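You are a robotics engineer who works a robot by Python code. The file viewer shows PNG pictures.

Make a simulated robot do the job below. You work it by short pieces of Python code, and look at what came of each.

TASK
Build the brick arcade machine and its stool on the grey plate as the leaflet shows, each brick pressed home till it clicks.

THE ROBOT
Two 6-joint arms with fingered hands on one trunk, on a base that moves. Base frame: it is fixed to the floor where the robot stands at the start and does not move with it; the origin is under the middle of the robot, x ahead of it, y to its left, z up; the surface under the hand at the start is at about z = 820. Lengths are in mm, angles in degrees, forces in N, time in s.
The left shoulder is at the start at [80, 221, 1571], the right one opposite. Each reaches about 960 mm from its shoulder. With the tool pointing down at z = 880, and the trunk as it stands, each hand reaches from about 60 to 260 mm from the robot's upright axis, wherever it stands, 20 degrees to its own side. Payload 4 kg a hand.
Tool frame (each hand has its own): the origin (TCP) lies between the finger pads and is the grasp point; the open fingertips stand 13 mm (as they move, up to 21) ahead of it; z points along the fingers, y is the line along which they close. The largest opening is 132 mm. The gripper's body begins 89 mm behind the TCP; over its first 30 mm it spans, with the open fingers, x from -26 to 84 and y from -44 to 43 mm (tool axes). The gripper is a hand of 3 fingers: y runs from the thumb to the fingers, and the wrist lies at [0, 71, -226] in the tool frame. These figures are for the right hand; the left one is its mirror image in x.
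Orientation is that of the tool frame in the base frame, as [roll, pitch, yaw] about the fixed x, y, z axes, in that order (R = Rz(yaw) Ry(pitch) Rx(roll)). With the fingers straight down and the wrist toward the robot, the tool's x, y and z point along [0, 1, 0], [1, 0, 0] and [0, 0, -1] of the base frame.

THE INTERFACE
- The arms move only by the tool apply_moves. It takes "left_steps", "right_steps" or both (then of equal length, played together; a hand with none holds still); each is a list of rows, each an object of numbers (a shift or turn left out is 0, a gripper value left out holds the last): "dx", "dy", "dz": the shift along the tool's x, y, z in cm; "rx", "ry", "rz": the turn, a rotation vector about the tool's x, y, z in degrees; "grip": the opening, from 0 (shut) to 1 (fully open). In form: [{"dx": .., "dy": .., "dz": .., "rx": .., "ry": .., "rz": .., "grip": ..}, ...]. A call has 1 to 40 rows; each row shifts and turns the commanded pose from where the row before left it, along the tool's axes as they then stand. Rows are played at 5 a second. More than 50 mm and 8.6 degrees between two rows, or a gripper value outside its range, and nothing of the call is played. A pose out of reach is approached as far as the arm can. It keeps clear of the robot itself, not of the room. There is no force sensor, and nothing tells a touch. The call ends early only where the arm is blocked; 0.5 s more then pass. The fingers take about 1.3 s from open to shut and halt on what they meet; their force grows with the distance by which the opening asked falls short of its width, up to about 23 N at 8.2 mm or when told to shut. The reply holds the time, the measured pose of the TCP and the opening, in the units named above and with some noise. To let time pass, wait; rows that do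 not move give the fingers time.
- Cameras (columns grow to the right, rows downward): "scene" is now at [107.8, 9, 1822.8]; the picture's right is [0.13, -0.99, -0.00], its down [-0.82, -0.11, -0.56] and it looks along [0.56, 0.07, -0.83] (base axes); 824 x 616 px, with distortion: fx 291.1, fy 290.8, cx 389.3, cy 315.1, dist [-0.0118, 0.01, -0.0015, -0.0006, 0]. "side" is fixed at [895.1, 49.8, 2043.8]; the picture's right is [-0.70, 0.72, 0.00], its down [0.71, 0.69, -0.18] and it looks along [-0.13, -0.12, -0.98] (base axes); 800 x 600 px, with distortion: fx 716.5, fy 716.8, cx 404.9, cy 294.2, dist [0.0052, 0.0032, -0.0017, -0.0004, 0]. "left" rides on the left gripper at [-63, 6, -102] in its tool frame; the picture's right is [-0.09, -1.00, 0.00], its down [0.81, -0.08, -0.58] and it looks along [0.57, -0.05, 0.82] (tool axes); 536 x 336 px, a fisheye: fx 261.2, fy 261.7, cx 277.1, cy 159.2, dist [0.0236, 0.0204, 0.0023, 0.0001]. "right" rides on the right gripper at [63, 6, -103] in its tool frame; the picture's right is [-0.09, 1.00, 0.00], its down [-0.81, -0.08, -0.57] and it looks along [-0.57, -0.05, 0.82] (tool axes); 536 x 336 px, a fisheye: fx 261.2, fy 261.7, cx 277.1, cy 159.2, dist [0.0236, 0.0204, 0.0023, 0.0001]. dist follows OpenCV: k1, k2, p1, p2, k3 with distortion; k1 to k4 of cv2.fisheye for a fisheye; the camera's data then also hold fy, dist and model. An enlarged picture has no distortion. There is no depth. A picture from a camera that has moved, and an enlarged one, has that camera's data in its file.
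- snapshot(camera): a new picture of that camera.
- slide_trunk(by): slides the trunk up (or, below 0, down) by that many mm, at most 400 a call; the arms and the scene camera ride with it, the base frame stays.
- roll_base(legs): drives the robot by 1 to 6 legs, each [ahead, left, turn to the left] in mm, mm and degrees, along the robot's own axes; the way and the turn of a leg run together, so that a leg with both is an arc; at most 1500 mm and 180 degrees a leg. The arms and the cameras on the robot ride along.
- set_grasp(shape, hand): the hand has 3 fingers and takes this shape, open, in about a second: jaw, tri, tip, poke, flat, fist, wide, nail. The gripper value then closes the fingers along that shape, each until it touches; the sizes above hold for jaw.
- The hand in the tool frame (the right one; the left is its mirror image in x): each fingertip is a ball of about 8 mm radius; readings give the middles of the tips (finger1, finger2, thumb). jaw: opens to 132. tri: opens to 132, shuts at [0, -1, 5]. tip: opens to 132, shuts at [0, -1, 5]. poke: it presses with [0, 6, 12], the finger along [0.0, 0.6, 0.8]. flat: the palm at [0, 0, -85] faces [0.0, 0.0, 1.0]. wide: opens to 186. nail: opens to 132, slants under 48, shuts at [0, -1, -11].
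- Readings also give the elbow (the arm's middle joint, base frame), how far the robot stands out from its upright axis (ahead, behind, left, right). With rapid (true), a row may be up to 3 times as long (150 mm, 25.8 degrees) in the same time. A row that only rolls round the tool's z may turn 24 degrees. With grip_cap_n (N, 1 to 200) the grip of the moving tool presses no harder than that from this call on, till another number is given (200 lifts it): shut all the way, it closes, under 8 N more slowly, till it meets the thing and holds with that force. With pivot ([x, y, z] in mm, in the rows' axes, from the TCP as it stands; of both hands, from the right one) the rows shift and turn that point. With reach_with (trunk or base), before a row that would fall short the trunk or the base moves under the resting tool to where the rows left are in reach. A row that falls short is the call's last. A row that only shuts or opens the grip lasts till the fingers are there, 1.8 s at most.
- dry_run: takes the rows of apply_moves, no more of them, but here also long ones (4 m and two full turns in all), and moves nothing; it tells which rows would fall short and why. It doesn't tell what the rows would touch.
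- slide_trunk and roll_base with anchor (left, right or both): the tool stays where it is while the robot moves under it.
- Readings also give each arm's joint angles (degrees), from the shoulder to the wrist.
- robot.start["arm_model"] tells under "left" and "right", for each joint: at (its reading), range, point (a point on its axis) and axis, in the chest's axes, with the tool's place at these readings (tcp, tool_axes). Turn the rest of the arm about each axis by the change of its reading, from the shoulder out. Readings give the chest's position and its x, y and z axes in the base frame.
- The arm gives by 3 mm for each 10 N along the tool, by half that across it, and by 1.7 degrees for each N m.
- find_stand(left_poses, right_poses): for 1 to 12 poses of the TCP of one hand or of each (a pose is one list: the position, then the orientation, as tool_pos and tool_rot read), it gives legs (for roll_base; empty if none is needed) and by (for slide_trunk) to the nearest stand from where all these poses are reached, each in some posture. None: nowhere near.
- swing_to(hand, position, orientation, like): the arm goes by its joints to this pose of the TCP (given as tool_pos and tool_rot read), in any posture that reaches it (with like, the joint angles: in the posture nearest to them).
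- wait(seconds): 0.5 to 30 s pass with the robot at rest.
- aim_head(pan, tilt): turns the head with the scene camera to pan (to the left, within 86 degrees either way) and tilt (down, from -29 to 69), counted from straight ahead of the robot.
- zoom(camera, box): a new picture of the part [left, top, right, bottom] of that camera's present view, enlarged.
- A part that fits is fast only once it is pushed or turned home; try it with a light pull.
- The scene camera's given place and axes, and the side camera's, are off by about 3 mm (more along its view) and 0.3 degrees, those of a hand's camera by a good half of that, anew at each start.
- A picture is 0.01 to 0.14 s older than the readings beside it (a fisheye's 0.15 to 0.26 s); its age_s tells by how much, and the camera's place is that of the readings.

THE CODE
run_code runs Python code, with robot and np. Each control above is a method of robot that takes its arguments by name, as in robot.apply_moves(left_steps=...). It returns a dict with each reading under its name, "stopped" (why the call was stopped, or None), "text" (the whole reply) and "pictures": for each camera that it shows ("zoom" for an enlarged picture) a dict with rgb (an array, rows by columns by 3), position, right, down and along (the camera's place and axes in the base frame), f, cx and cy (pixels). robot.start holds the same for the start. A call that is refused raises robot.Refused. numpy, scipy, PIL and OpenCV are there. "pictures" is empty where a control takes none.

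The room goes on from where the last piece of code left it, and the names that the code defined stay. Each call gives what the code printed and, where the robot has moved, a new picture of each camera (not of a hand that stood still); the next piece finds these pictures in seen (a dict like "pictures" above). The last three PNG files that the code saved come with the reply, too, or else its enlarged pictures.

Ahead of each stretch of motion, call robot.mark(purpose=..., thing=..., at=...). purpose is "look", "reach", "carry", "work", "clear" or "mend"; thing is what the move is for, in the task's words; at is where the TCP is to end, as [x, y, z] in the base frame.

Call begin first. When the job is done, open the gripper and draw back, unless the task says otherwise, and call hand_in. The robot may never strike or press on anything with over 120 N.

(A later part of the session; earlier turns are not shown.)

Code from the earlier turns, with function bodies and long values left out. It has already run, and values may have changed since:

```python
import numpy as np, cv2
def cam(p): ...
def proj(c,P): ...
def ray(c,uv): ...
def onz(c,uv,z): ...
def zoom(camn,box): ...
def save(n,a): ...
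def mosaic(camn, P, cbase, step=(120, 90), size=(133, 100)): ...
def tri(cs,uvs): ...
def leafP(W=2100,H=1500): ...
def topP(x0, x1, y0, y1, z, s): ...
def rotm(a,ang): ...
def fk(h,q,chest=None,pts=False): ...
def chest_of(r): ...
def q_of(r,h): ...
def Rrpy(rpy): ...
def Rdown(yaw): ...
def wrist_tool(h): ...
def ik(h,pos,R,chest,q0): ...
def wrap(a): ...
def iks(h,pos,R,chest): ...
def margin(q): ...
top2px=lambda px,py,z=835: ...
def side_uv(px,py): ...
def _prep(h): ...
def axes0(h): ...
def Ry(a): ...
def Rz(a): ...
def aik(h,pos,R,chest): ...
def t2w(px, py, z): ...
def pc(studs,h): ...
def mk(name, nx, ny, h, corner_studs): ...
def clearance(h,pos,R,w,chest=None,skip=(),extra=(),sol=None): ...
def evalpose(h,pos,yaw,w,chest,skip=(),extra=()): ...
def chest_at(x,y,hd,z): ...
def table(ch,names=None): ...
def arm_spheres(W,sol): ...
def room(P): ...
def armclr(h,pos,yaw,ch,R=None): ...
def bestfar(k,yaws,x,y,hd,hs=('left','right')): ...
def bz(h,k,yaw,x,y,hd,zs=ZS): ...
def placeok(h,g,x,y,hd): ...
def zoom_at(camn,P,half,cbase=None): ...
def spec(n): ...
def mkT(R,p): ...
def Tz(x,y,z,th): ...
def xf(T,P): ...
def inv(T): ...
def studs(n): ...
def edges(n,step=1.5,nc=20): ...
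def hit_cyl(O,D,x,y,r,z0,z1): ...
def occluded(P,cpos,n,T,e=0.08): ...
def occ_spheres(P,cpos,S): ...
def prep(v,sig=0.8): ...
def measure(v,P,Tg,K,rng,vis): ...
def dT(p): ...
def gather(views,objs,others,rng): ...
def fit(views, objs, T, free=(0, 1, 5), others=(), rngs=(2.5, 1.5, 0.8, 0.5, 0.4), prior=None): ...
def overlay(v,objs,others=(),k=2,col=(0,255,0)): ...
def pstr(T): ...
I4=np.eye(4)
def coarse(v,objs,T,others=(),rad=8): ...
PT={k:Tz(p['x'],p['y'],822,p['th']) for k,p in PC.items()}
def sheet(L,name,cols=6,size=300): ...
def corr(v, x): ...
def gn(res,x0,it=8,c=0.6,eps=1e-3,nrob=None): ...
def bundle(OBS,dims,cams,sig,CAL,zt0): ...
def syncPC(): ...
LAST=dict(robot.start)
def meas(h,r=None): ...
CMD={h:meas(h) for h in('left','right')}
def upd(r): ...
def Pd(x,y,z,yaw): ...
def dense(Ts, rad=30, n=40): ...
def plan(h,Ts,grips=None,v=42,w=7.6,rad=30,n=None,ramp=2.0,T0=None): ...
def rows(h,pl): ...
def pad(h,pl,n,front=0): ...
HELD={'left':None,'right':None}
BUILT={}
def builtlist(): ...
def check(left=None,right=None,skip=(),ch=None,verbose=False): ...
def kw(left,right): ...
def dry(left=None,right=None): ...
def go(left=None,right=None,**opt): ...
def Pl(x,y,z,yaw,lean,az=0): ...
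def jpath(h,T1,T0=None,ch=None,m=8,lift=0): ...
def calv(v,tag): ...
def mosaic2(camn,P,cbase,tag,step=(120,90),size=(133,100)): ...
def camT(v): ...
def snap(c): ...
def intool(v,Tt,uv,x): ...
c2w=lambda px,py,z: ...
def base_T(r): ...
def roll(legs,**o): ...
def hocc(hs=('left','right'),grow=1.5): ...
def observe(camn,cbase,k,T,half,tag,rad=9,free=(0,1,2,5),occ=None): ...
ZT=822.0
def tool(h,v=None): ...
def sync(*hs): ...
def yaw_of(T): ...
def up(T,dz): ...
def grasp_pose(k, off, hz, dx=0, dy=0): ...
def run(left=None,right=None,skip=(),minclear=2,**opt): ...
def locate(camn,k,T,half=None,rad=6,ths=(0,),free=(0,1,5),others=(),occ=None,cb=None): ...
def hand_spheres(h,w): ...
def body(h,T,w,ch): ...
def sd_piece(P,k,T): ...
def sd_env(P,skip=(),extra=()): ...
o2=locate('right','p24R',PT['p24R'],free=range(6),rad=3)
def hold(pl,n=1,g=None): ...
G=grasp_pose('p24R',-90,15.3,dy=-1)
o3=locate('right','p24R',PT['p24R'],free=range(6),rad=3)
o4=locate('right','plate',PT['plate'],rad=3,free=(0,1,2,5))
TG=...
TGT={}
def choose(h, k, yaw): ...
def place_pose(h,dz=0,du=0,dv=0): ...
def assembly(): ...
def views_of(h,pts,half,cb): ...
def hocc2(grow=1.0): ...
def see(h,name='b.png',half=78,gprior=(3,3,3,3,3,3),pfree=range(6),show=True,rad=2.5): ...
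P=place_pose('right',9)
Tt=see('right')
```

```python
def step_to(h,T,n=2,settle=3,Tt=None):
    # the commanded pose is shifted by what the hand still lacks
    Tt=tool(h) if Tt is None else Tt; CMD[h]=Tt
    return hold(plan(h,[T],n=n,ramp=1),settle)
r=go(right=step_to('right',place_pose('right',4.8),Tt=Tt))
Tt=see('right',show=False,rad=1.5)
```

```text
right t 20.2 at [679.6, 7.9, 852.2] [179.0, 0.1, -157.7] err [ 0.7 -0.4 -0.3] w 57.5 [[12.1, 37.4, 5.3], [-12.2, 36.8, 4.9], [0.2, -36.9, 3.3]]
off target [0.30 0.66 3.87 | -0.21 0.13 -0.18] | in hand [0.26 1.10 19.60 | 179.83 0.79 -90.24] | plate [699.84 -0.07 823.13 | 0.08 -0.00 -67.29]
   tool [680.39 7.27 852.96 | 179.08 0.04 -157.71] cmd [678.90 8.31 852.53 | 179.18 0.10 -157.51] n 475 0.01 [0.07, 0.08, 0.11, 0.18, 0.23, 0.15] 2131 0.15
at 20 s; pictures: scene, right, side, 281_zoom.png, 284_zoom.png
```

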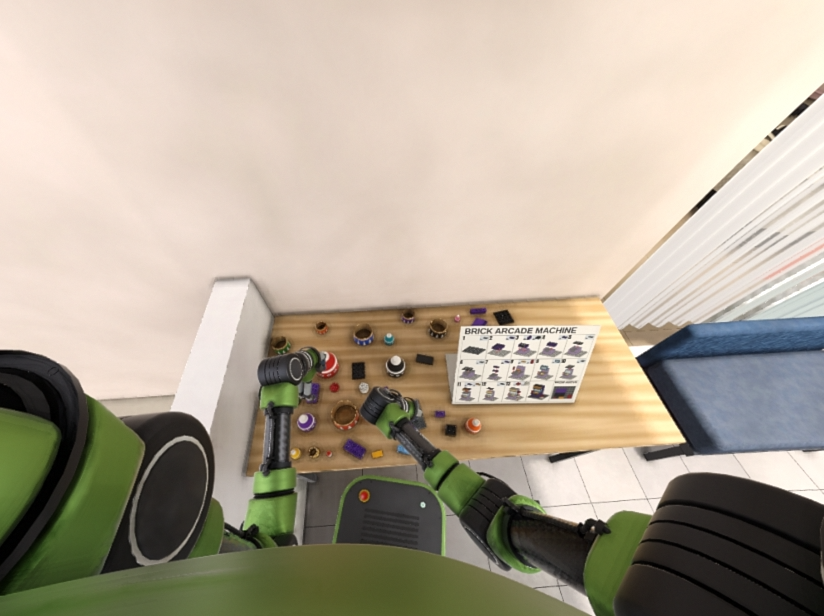

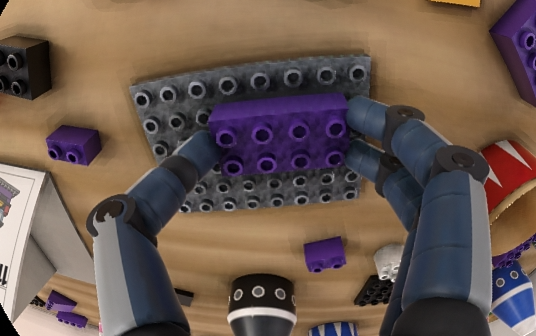

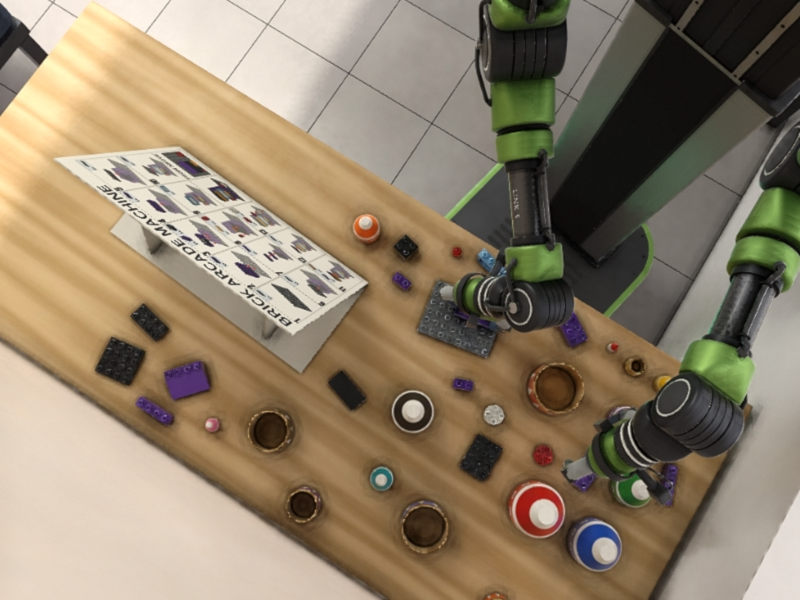

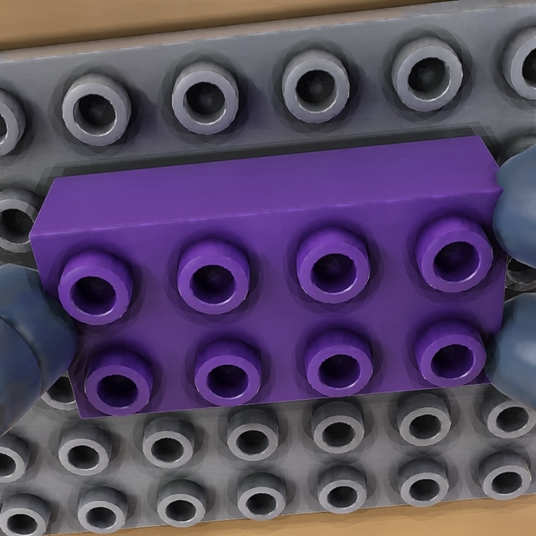

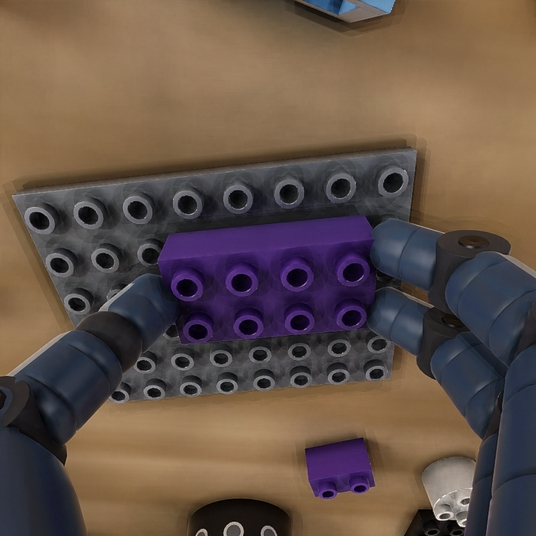

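```python
for i in range(2):
    r=upd(robot.wait(seconds=0.5)); print(r['time_s'],r['right_tool_pos'],r['right_tool_rot'],r['chest position'],r['right_joint angles'])
    Tt=see('right',show=(i==1),rad=1.8)
```

```text
20.7 [679.6, 7.9, 852.2] [179.0, 0.1, -157.7] [332.1, 1.5, 1571.2] [-49.9, 2.6, 0.0, 73.4, -34.1, -95.6, -59.6]
off target [-0.07 0.13 3.70 | -0.08 0.12 -0.10] | in hand [0.22 1.09 19.62 | 179.92 0.79 -90.24] | plate [700.50 -0.12 823.27 | 0.04 0.00 -67.35]
   tool [680.39 7.37 852.96 | 179.08 0.04 -157.70] cmd [678.90 8.31 852.53 | 179.18 0.10 -157.51] n 475 0.0 [0.07, 0.08, 0.11, 0.19, 0.23, 0.14] 2144 0.16
21.2 [679.6, 7.9, 852.2] [179.0, 0.1, -157.7] [332.1, 1.5, 1571.2] [-49.9, 2.6, 0.0, 73.4, -34.1, -95.6, -59.6]
off target [-0.07 0.13 3.70 | -0.06 0.12 -0.09] | in hand [0.22 1.09 19.61 | 179.94 0.80 -90.25] | plate [700.50 -0.12 823.27 | 0.05 0.00 -67.36]
   tool [680.39 7.37 852.96 | 179.09 0.04 -157.70] cmd [678.90 8.31 852.53 | 179.18 0.10 -157.51] n 477 0.0 [0.07, 0.08, 0.11, 0.18, 0.23, 0.14] 2144 0.16
at 21 s; pictures: scene, side, b.png
```

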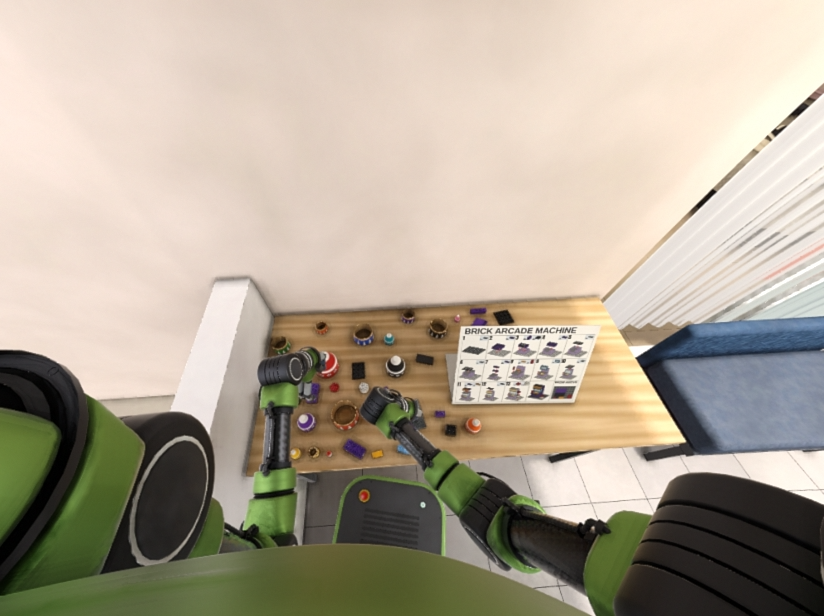

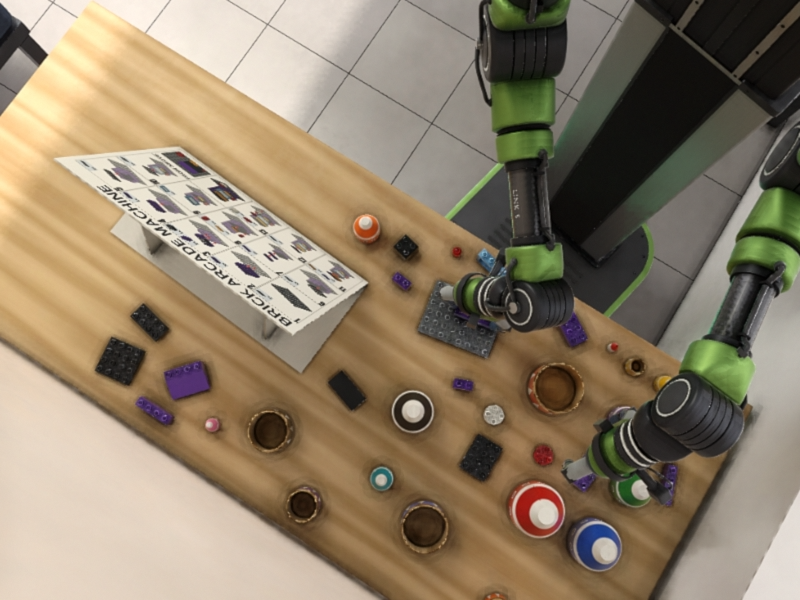

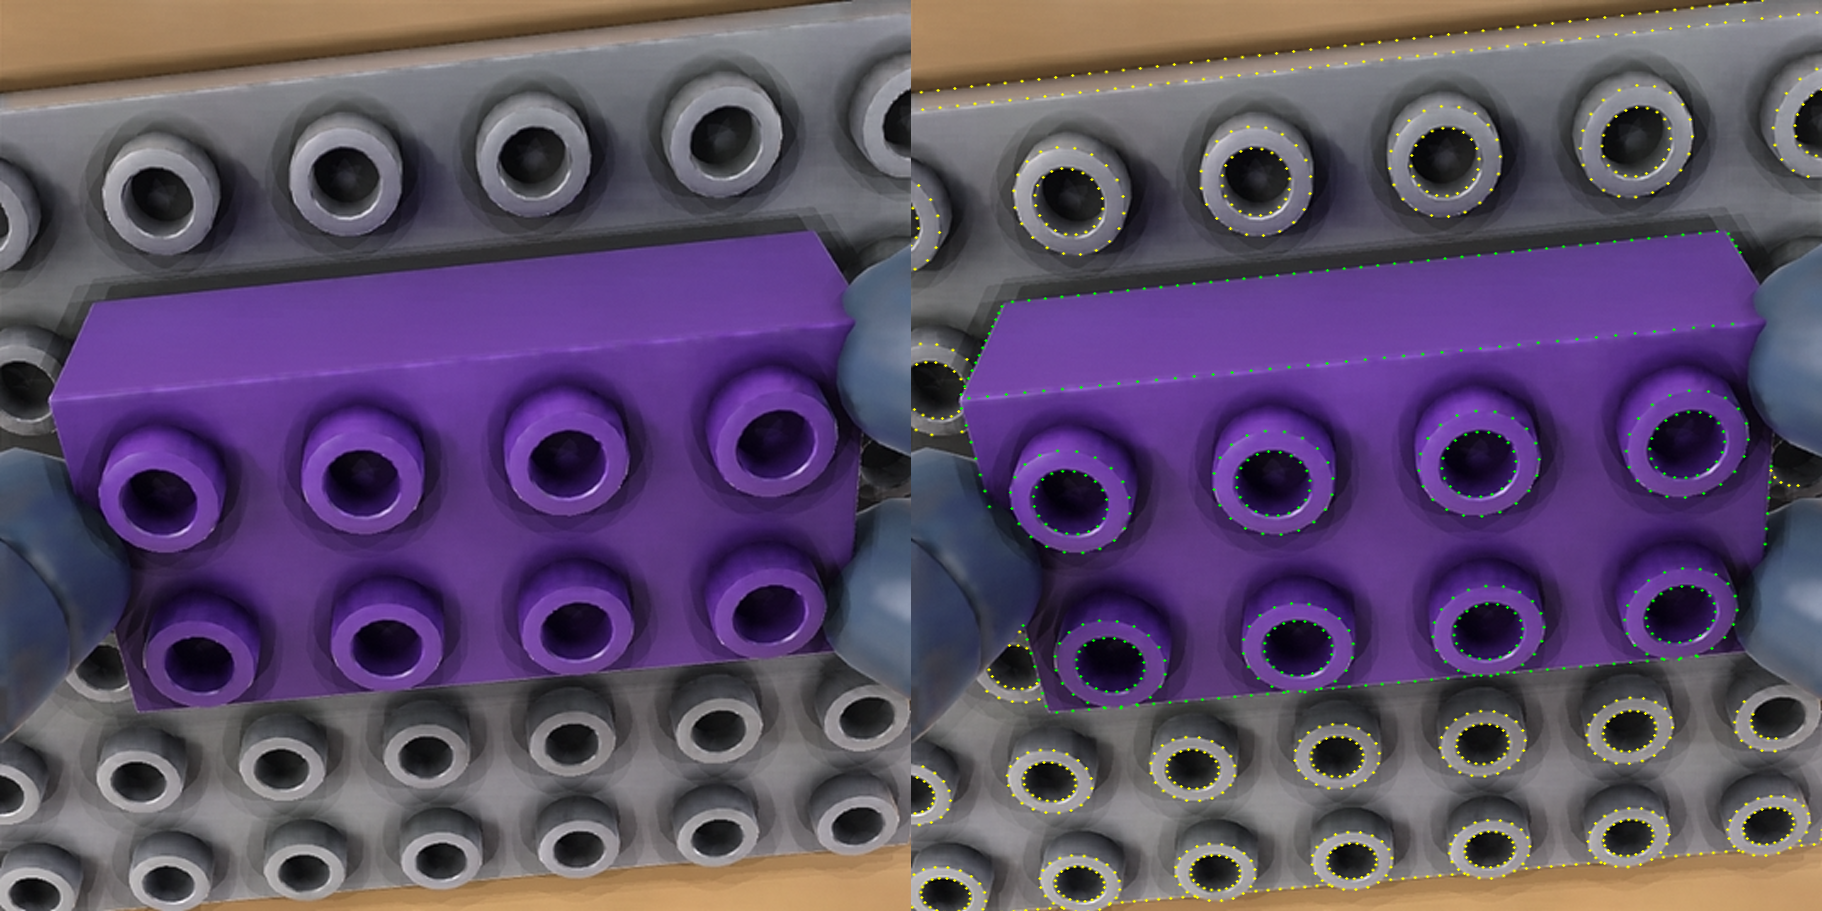

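```python
robot.mark(purpose='work',thing='purple 2x4 brick',at=place_pose('right')[:3,3].round().tolist())
CMD['right']=Tt; SEAT=place_pose('right',0)
r=go(right=hold(plan('right',[up(SEAT,-3)],n=4,ramp=1),4))
Tt=see('right',rad=2.5)
```

```text
right t 22.9 at [680.0, 8.1, 851.0] [179.0, 0.2, -157.7] err [-0.3  0.8  4.7] w 57.5 [[12.1, 37.4, 5.3], [-12.2, 36.8, 4.9], [0.2, -36.9, 3.3]]
off target [-0.06 0.09 2.94 | -0.49 0.06 0.04] | in hand [0.49 1.09 18.89 | 179.38 0.85 -90.29] | plate [701.41 -0.16 822.22 | 0.04 -0.06 -67.50]
   tool [681.47 7.49 850.41 | 179.16 0.16 -157.75] cmd [680.26 7.29 846.26 | 179.20 0.10 -157.60] n 475 0.02 [0.08, 0.08, 0.12, 0.2, 0.25, 0.16] 2107 0.15
at 23 s; pictures: scene, side, b.png
```

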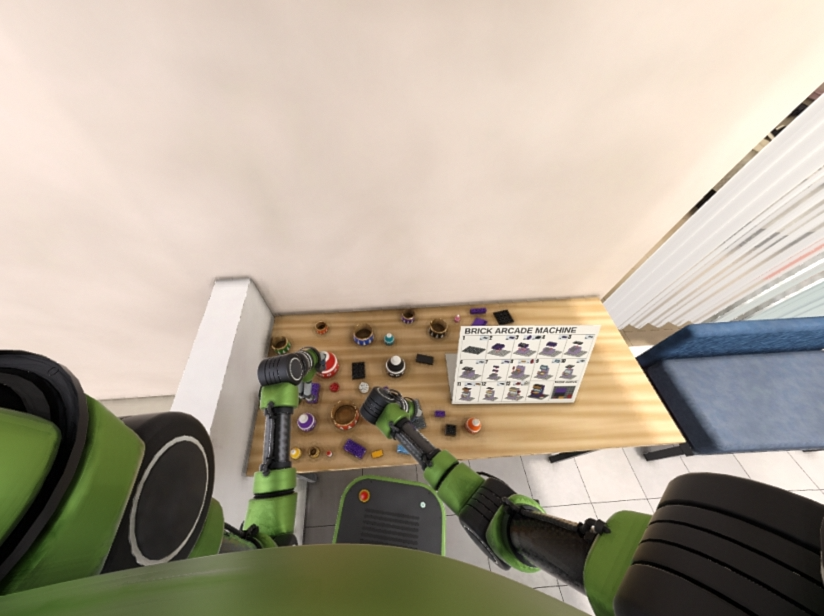

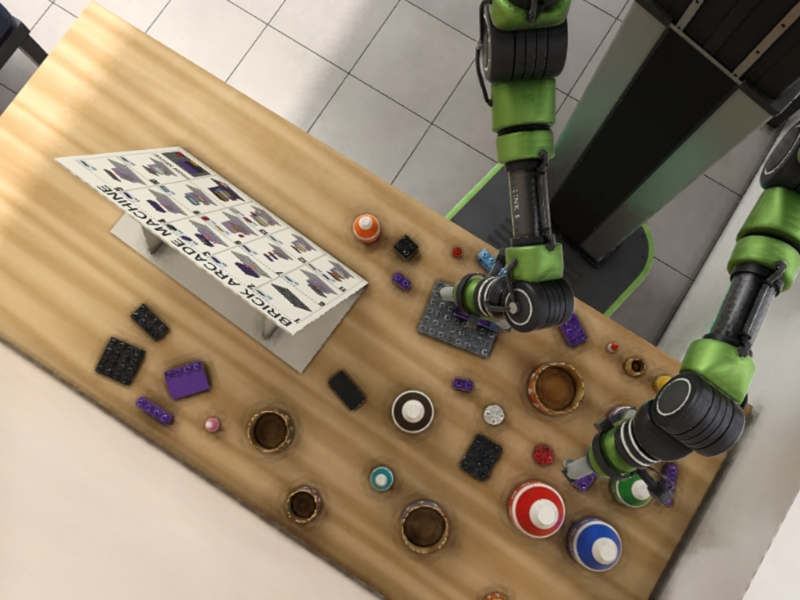

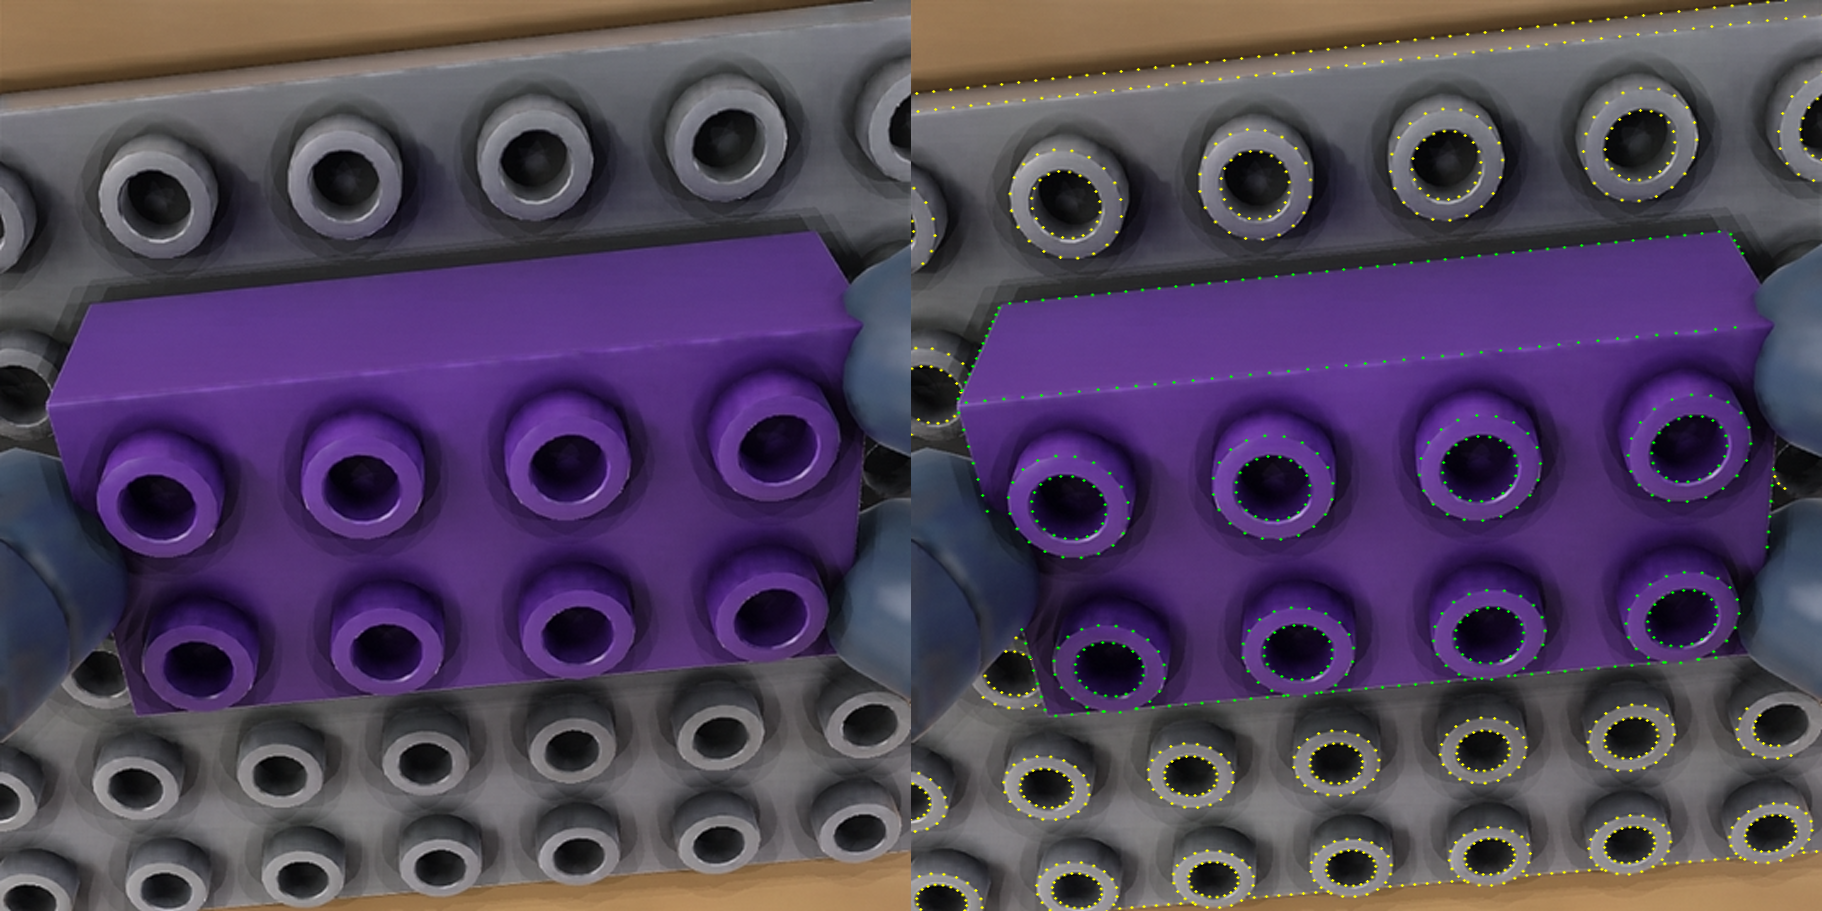

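```python
r=go(right=hold(plan('right',[up(CMD['right'],-4)],n=3,ramp=1),4))
Tt=see('right',rad=2.5)
```

```text
right t 24.4 at [681.1, 7.6, 848.6] [179.0, 0.2, -157.7] err [0.8 0.3 6.3] w 57.6 [[12.1, 37.4, 5.3], [-12.2, 36.8, 4.9], [0.2, -36.9, 3.3]]
off target [-0.07 0.09 0.71 | -1.30 0.05 0.05] | in hand [0.74 1.11 18.63 | 178.57 0.86 -90.29] | plate [701.02 0.78 822.60 | 0.03 -0.05 -67.44]
   tool [681.32 8.49 848.30 | 179.13 0.16 -157.68] cmd [680.26 7.29 842.26 | 179.20 0.10 -157.60] n 470 0.03 [0.07, 0.08, 0.11, 0.19, 0.24, 0.15] 2096 0.15
at 24 s; pictures: scene, side, b.png
```

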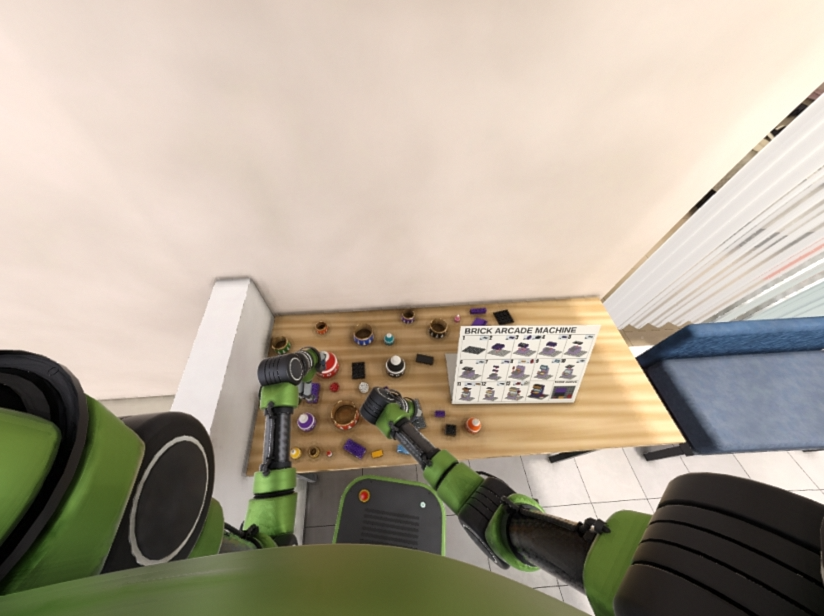

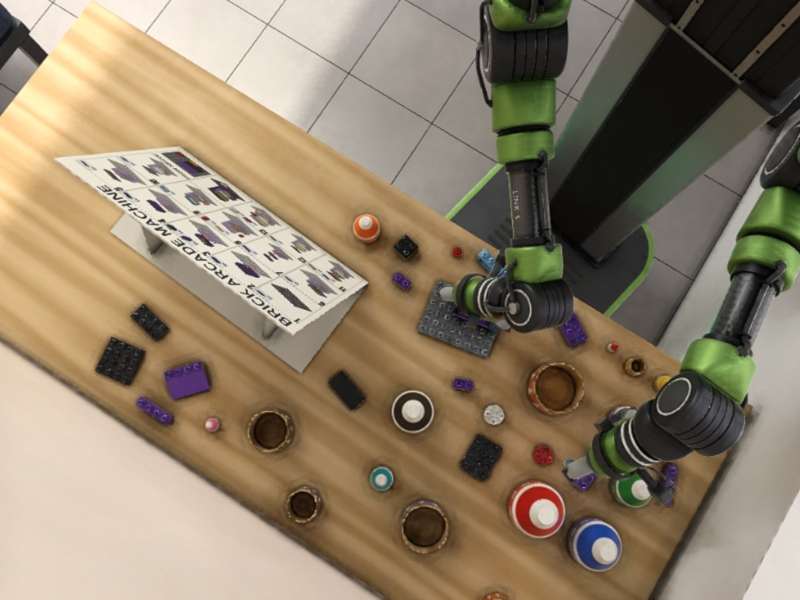

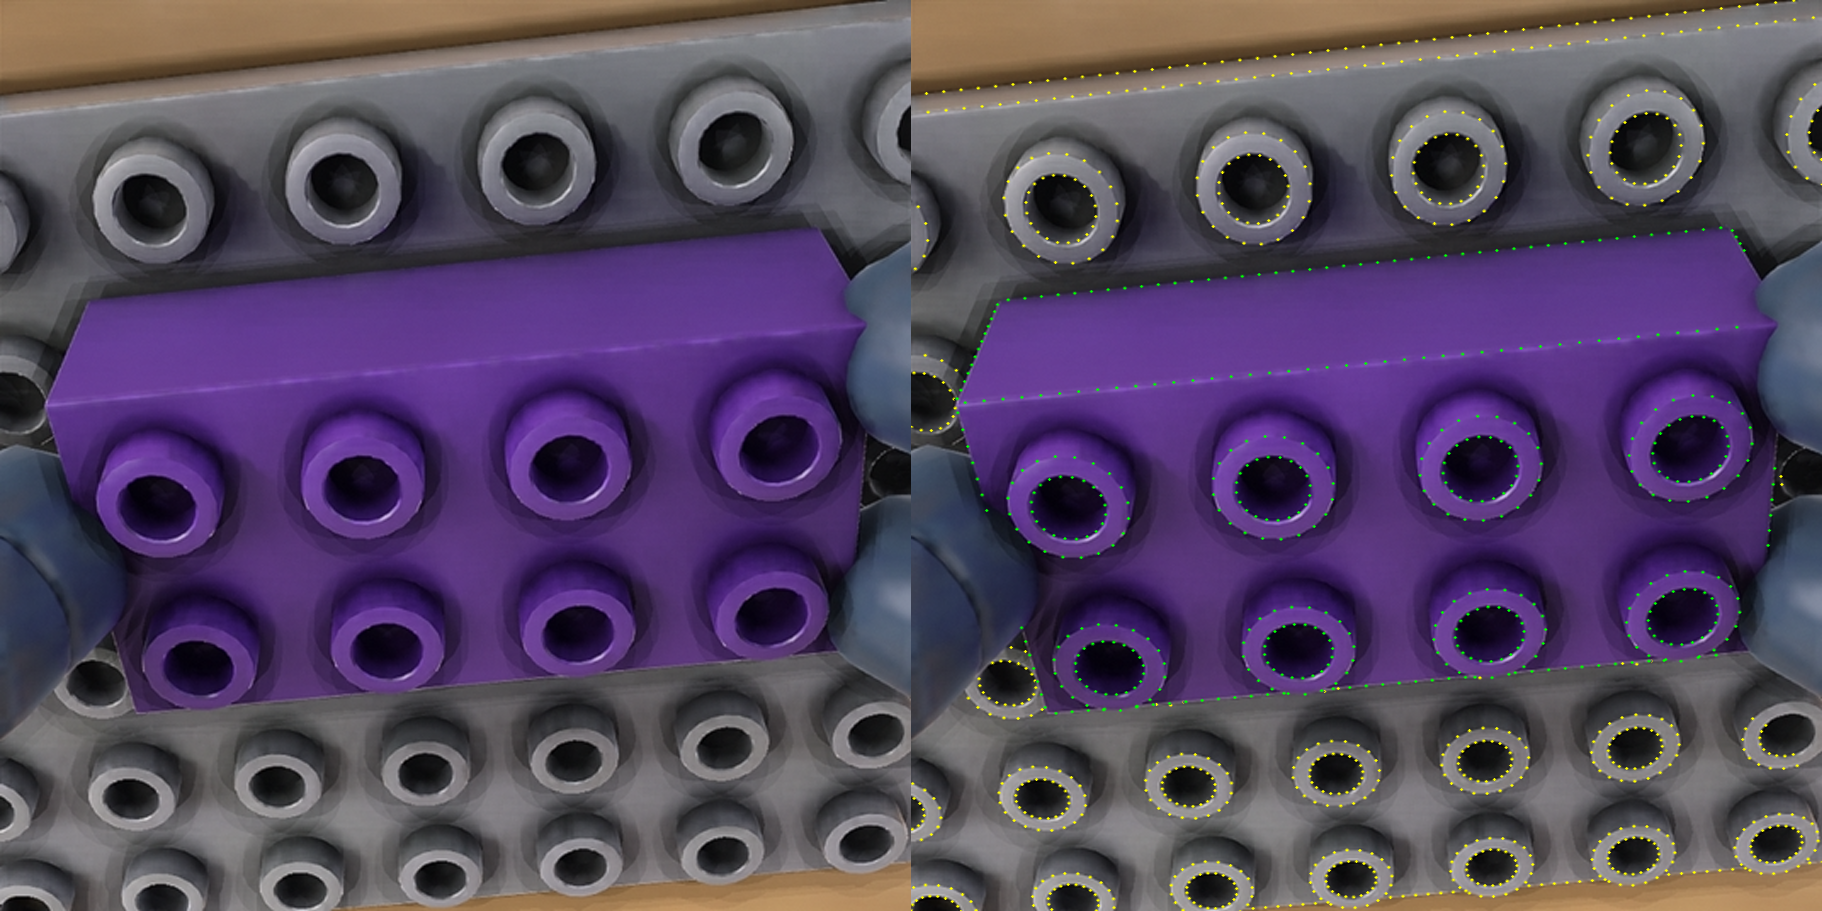

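```python
r=go(right=hold(plan('right',[up(CMD['right'],-3)],n=2,ramp=1),4))
Tt=see('right',rad=2.5)
```

```text
right t 25.7 at [679.5, 8.5, 845.4] [179.0, 0.3, -157.7] err [-0.8  1.2  6.1] w 57.6 [[12.1, 37.4, 5.3], [-12.2, 36.8, 4.9], [0.2, -36.9, 3.3]]
off target [-0.05 0.24 -0.22 | 0.25 -0.00 0.02] | in hand [0.26 1.02 18.46 | 179.98 0.91 -90.27] | plate [701.12 0.95 821.36 | -0.10 -0.02 -67.45]
   tool [681.12 8.61 846.00 | 179.12 0.16 -157.70] cmd [680.26 7.29 839.26 | 179.20 0.10 -157.60] n 473 0.05 [0.08, 0.1, 0.12, 0.21, 0.26, 0.18] 2079 0.15
at 26 s; pictures: scene, side, b.png
```

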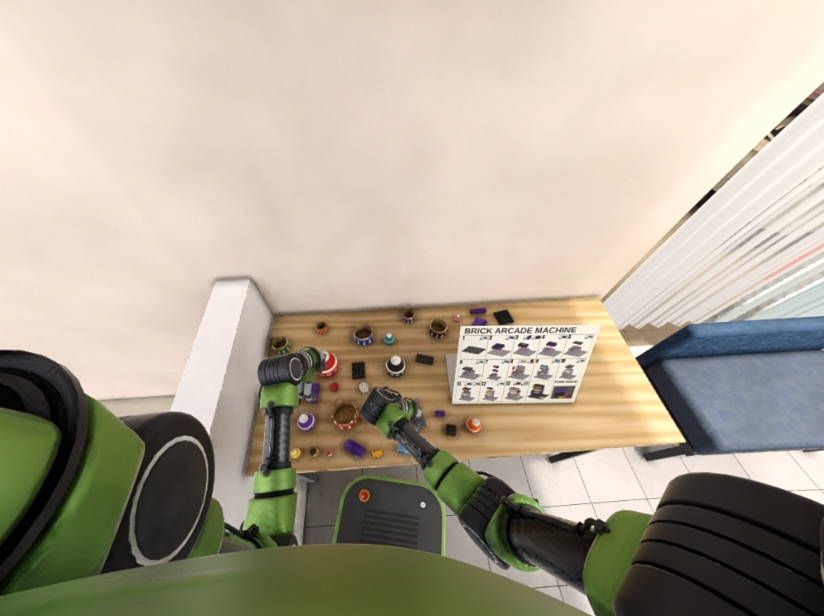

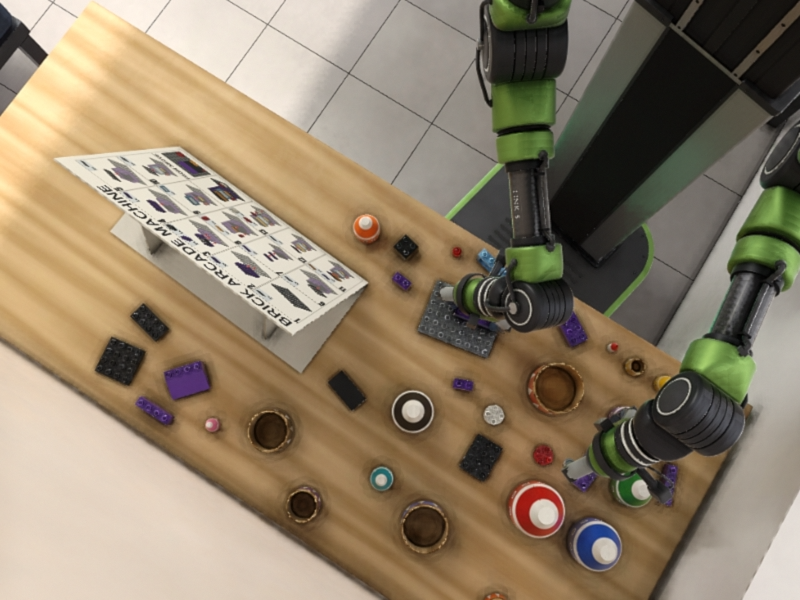

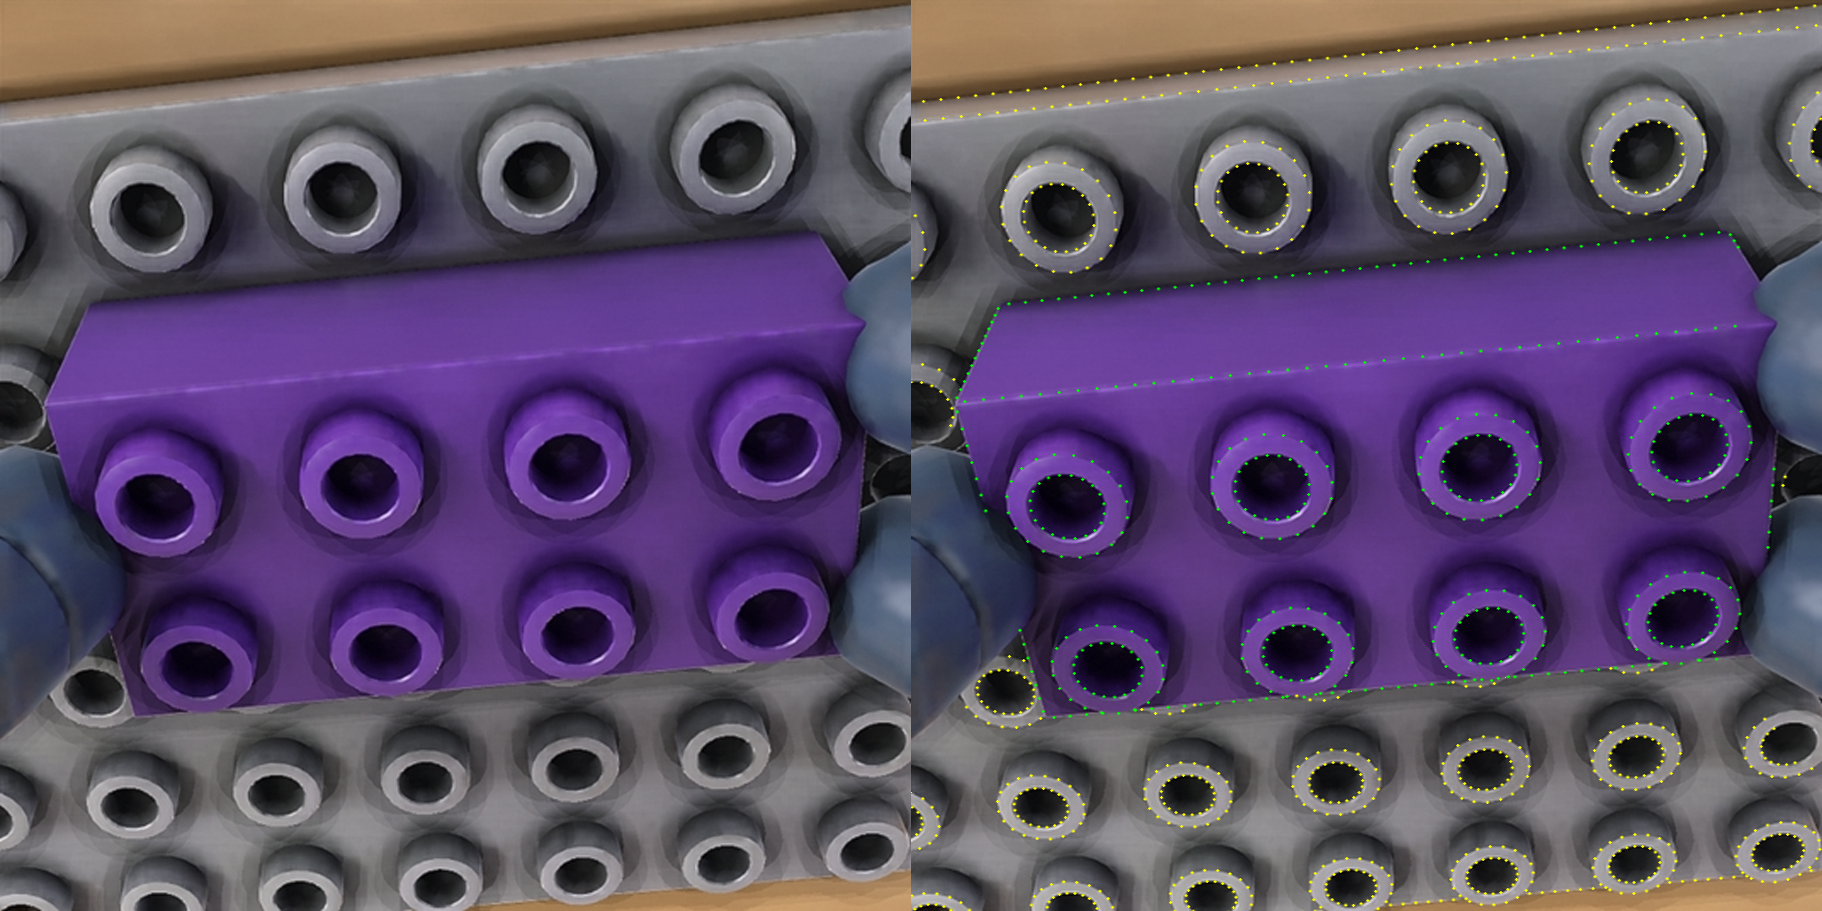

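```python
Zp=CMD['right'].copy()
r=go(right=hold(plan('right',[up(CMD['right'],8.6+1.5)],n=3,ramp=1),4))
Tt=see('right',rad=2.5,show=False)
o=locate('left','plate',PT['plate'],rad=3,free=range(6),others=[('p24R',PT['plate']@TGT['p24R'])],occ=hocc2()); print(pstr(o['T']),o['inf']); save('b.png',overlay(o['v'],[('plate',o['T']),('p24R',o['T']@TGT['p24R'])]))
```

```text
right t 27.2 at [680.0, 6.9, 850.9] [179.0, 0.0, -157.7] err [-0.3 -0.4  1.5] w 57.6 [[12.1, 37.4, 5.3], [-12.2, 37.5, 4.3], [0.2, -36.9, 3.3]]
off target [-0.02 0.25 -0.22 | 0.27 -0.11 -0.05] | in hand [0.17 1.09 19.65 | 179.93 1.00 -90.18] | plate [701.87 0.90 823.40 | -0.34 0.02 -67.47]
   tool [681.91 8.44 849.31 | 179.09 -0.01 -157.70] cmd [680.26 7.29 849.36 | 179.20 0.10 -157.60] n 478 0.04 [0.09, 0.1, 0.12, 0.23, 0.26, 0.17] 2147 0.13
[701.79 -0.09 823.78 | -0.38 -0.14 -67.45] {'n': 1548, 'nvis': 1560, 'med': 0.14, 'sd': [0.42, 0.19, 0.35, 0.1, 0.09, 0.07]}
at 27 s; pictures: scene, right, side, b.png
```

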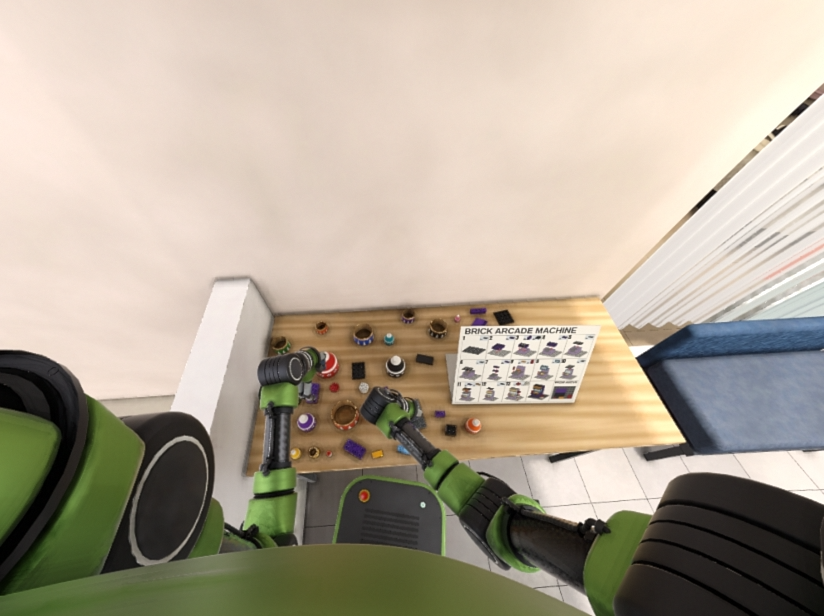

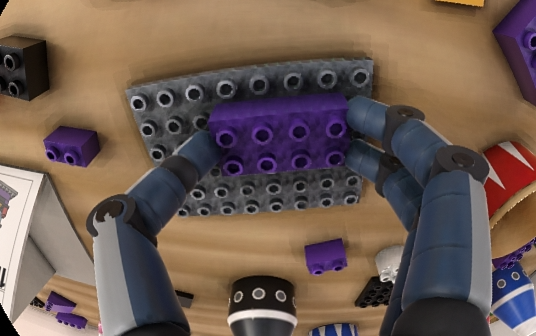

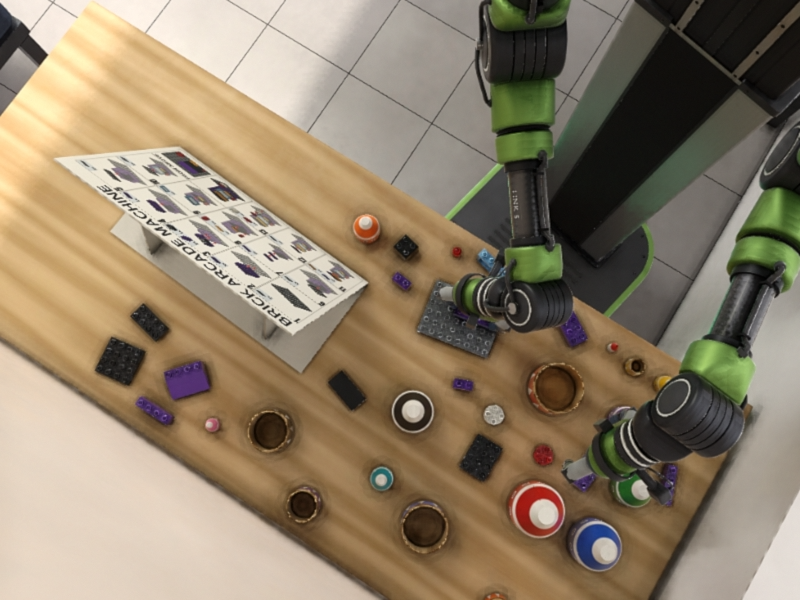

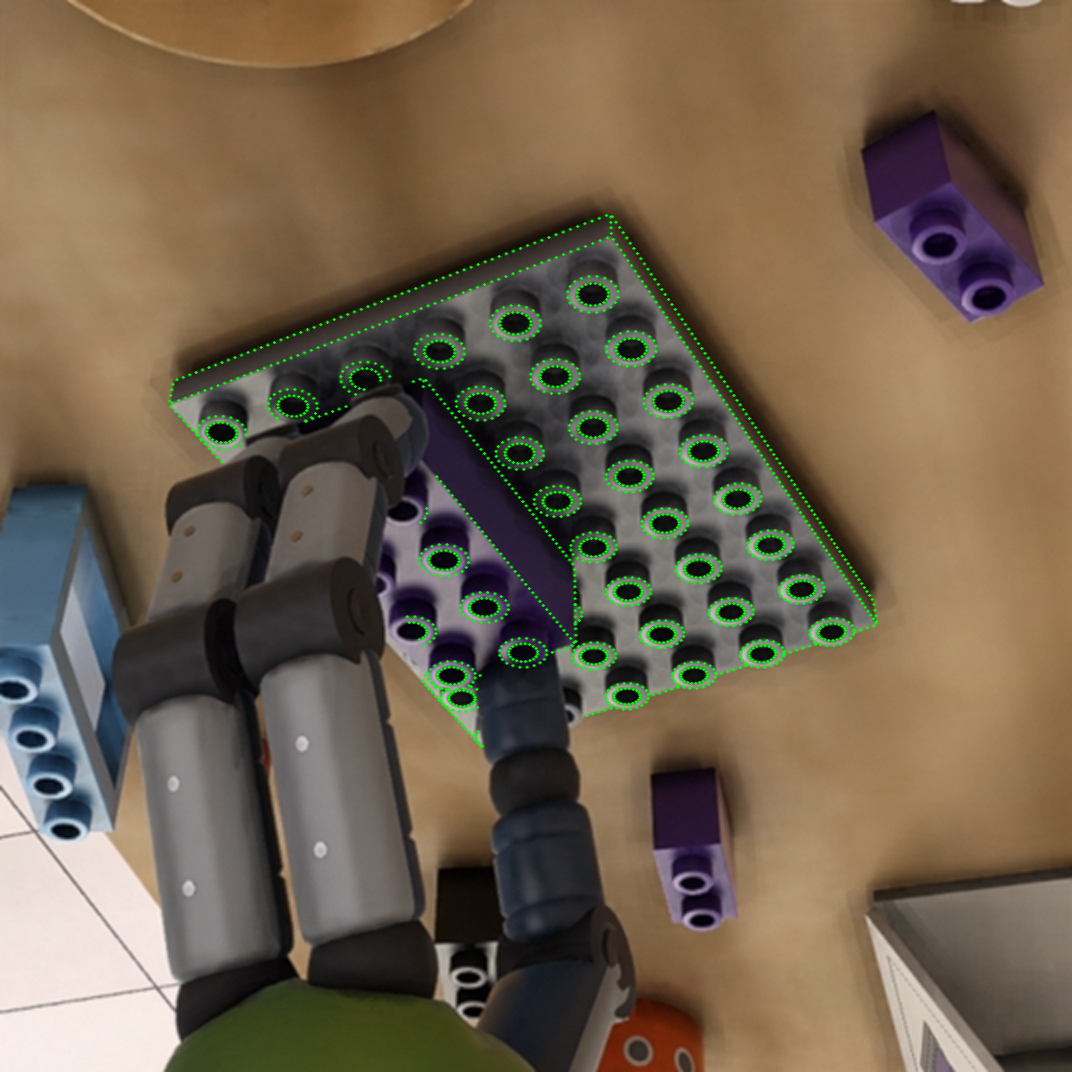

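```python
def flat(T,z=None): return Tz(T[0,3],T[1,3],ZT if z is None else z,yaw_of(T))
def seated(h):
    k=HELD[h][0]; BUILT[k]=TGT[k]; PT.pop(k,None); HELD[h]=None; PT['plate']=flat(PT['plate'])
robot.mark(purpose='clear',thing='purple 2x4 brick',at=[690,-150,930])
T0=up(CMD['right'],-1.5)
r=go(right=[(T0,None),(T0,None),(T0,76/132),(T0,None)])
seated('right')
sync()
GL=grasp_pose('p24L',-90,14.5)
for w in(70,72,74): print(w,check(left=[(GL,w/132)],skip=('p24L',)))
GR=grasp_pose('k22',0,14.5); print(pstr(GR))
pr=plan('right',[up(CMD['right'],50),up(GR,95)],[None,44/132],rad=35)
pl=plan('left',[up(GL,110),up(GL,26)],[72/132,None],rad=30,v=30,ramp=3)
print(check(pl,pr))
```

```text
right t 28.9 at [680.0, 7.8, 848.3] [179.0, 0.0, -157.7] err [-0.3  0.5  0.4] w 76.6 [[12.2, 45.8, 5.1], [-12.6, 46.0, 5.1], [0.6, -49.2, 4.1]]
70 {'left': {'n': 1, 'clear': (2.1, 'doll5', 'fing', 0), 'margin': (17, 0), 'jump': 0, 'q': [19, -12, 86, 16, -36, 155]}, 'arms': 122}
72 {'left': {'n': 1, 'clear': (1.6, 'doll5', 'fing', 0), 'margin': (17, 0), 'jump': 0, 'q': [19, -12, 86, 16, -36, 155]}, 'arms': 122}
74 {'left': {'n': 1, 'clear': (1.1, 'doll5', 'fing', 0), 'margin': (17, 0), 'jump': 0, 'q': [19, -12, 86, 16, -36, 155]}, 'arms': 122}
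[678.48 -153.93 841.10 | -180.00 0.00 -90.88]
{'left': {'n': 8, 'clear': (12.3, 'doll5', 'fing', 7), 'margin': (10, 3), 'jump': 6, 'q': [19, -13, 91, 15, -40, 157]}, 'right': {'n': 13, 'clear': (4.9, 'p24R', 'fing', 0), 'margin': (15, 1), 'jump': 13, 'q': [-18, -26, 113, -16, -49, -154]}, 'arms': 121}
at 29 s; pictures: scene, right, side
```

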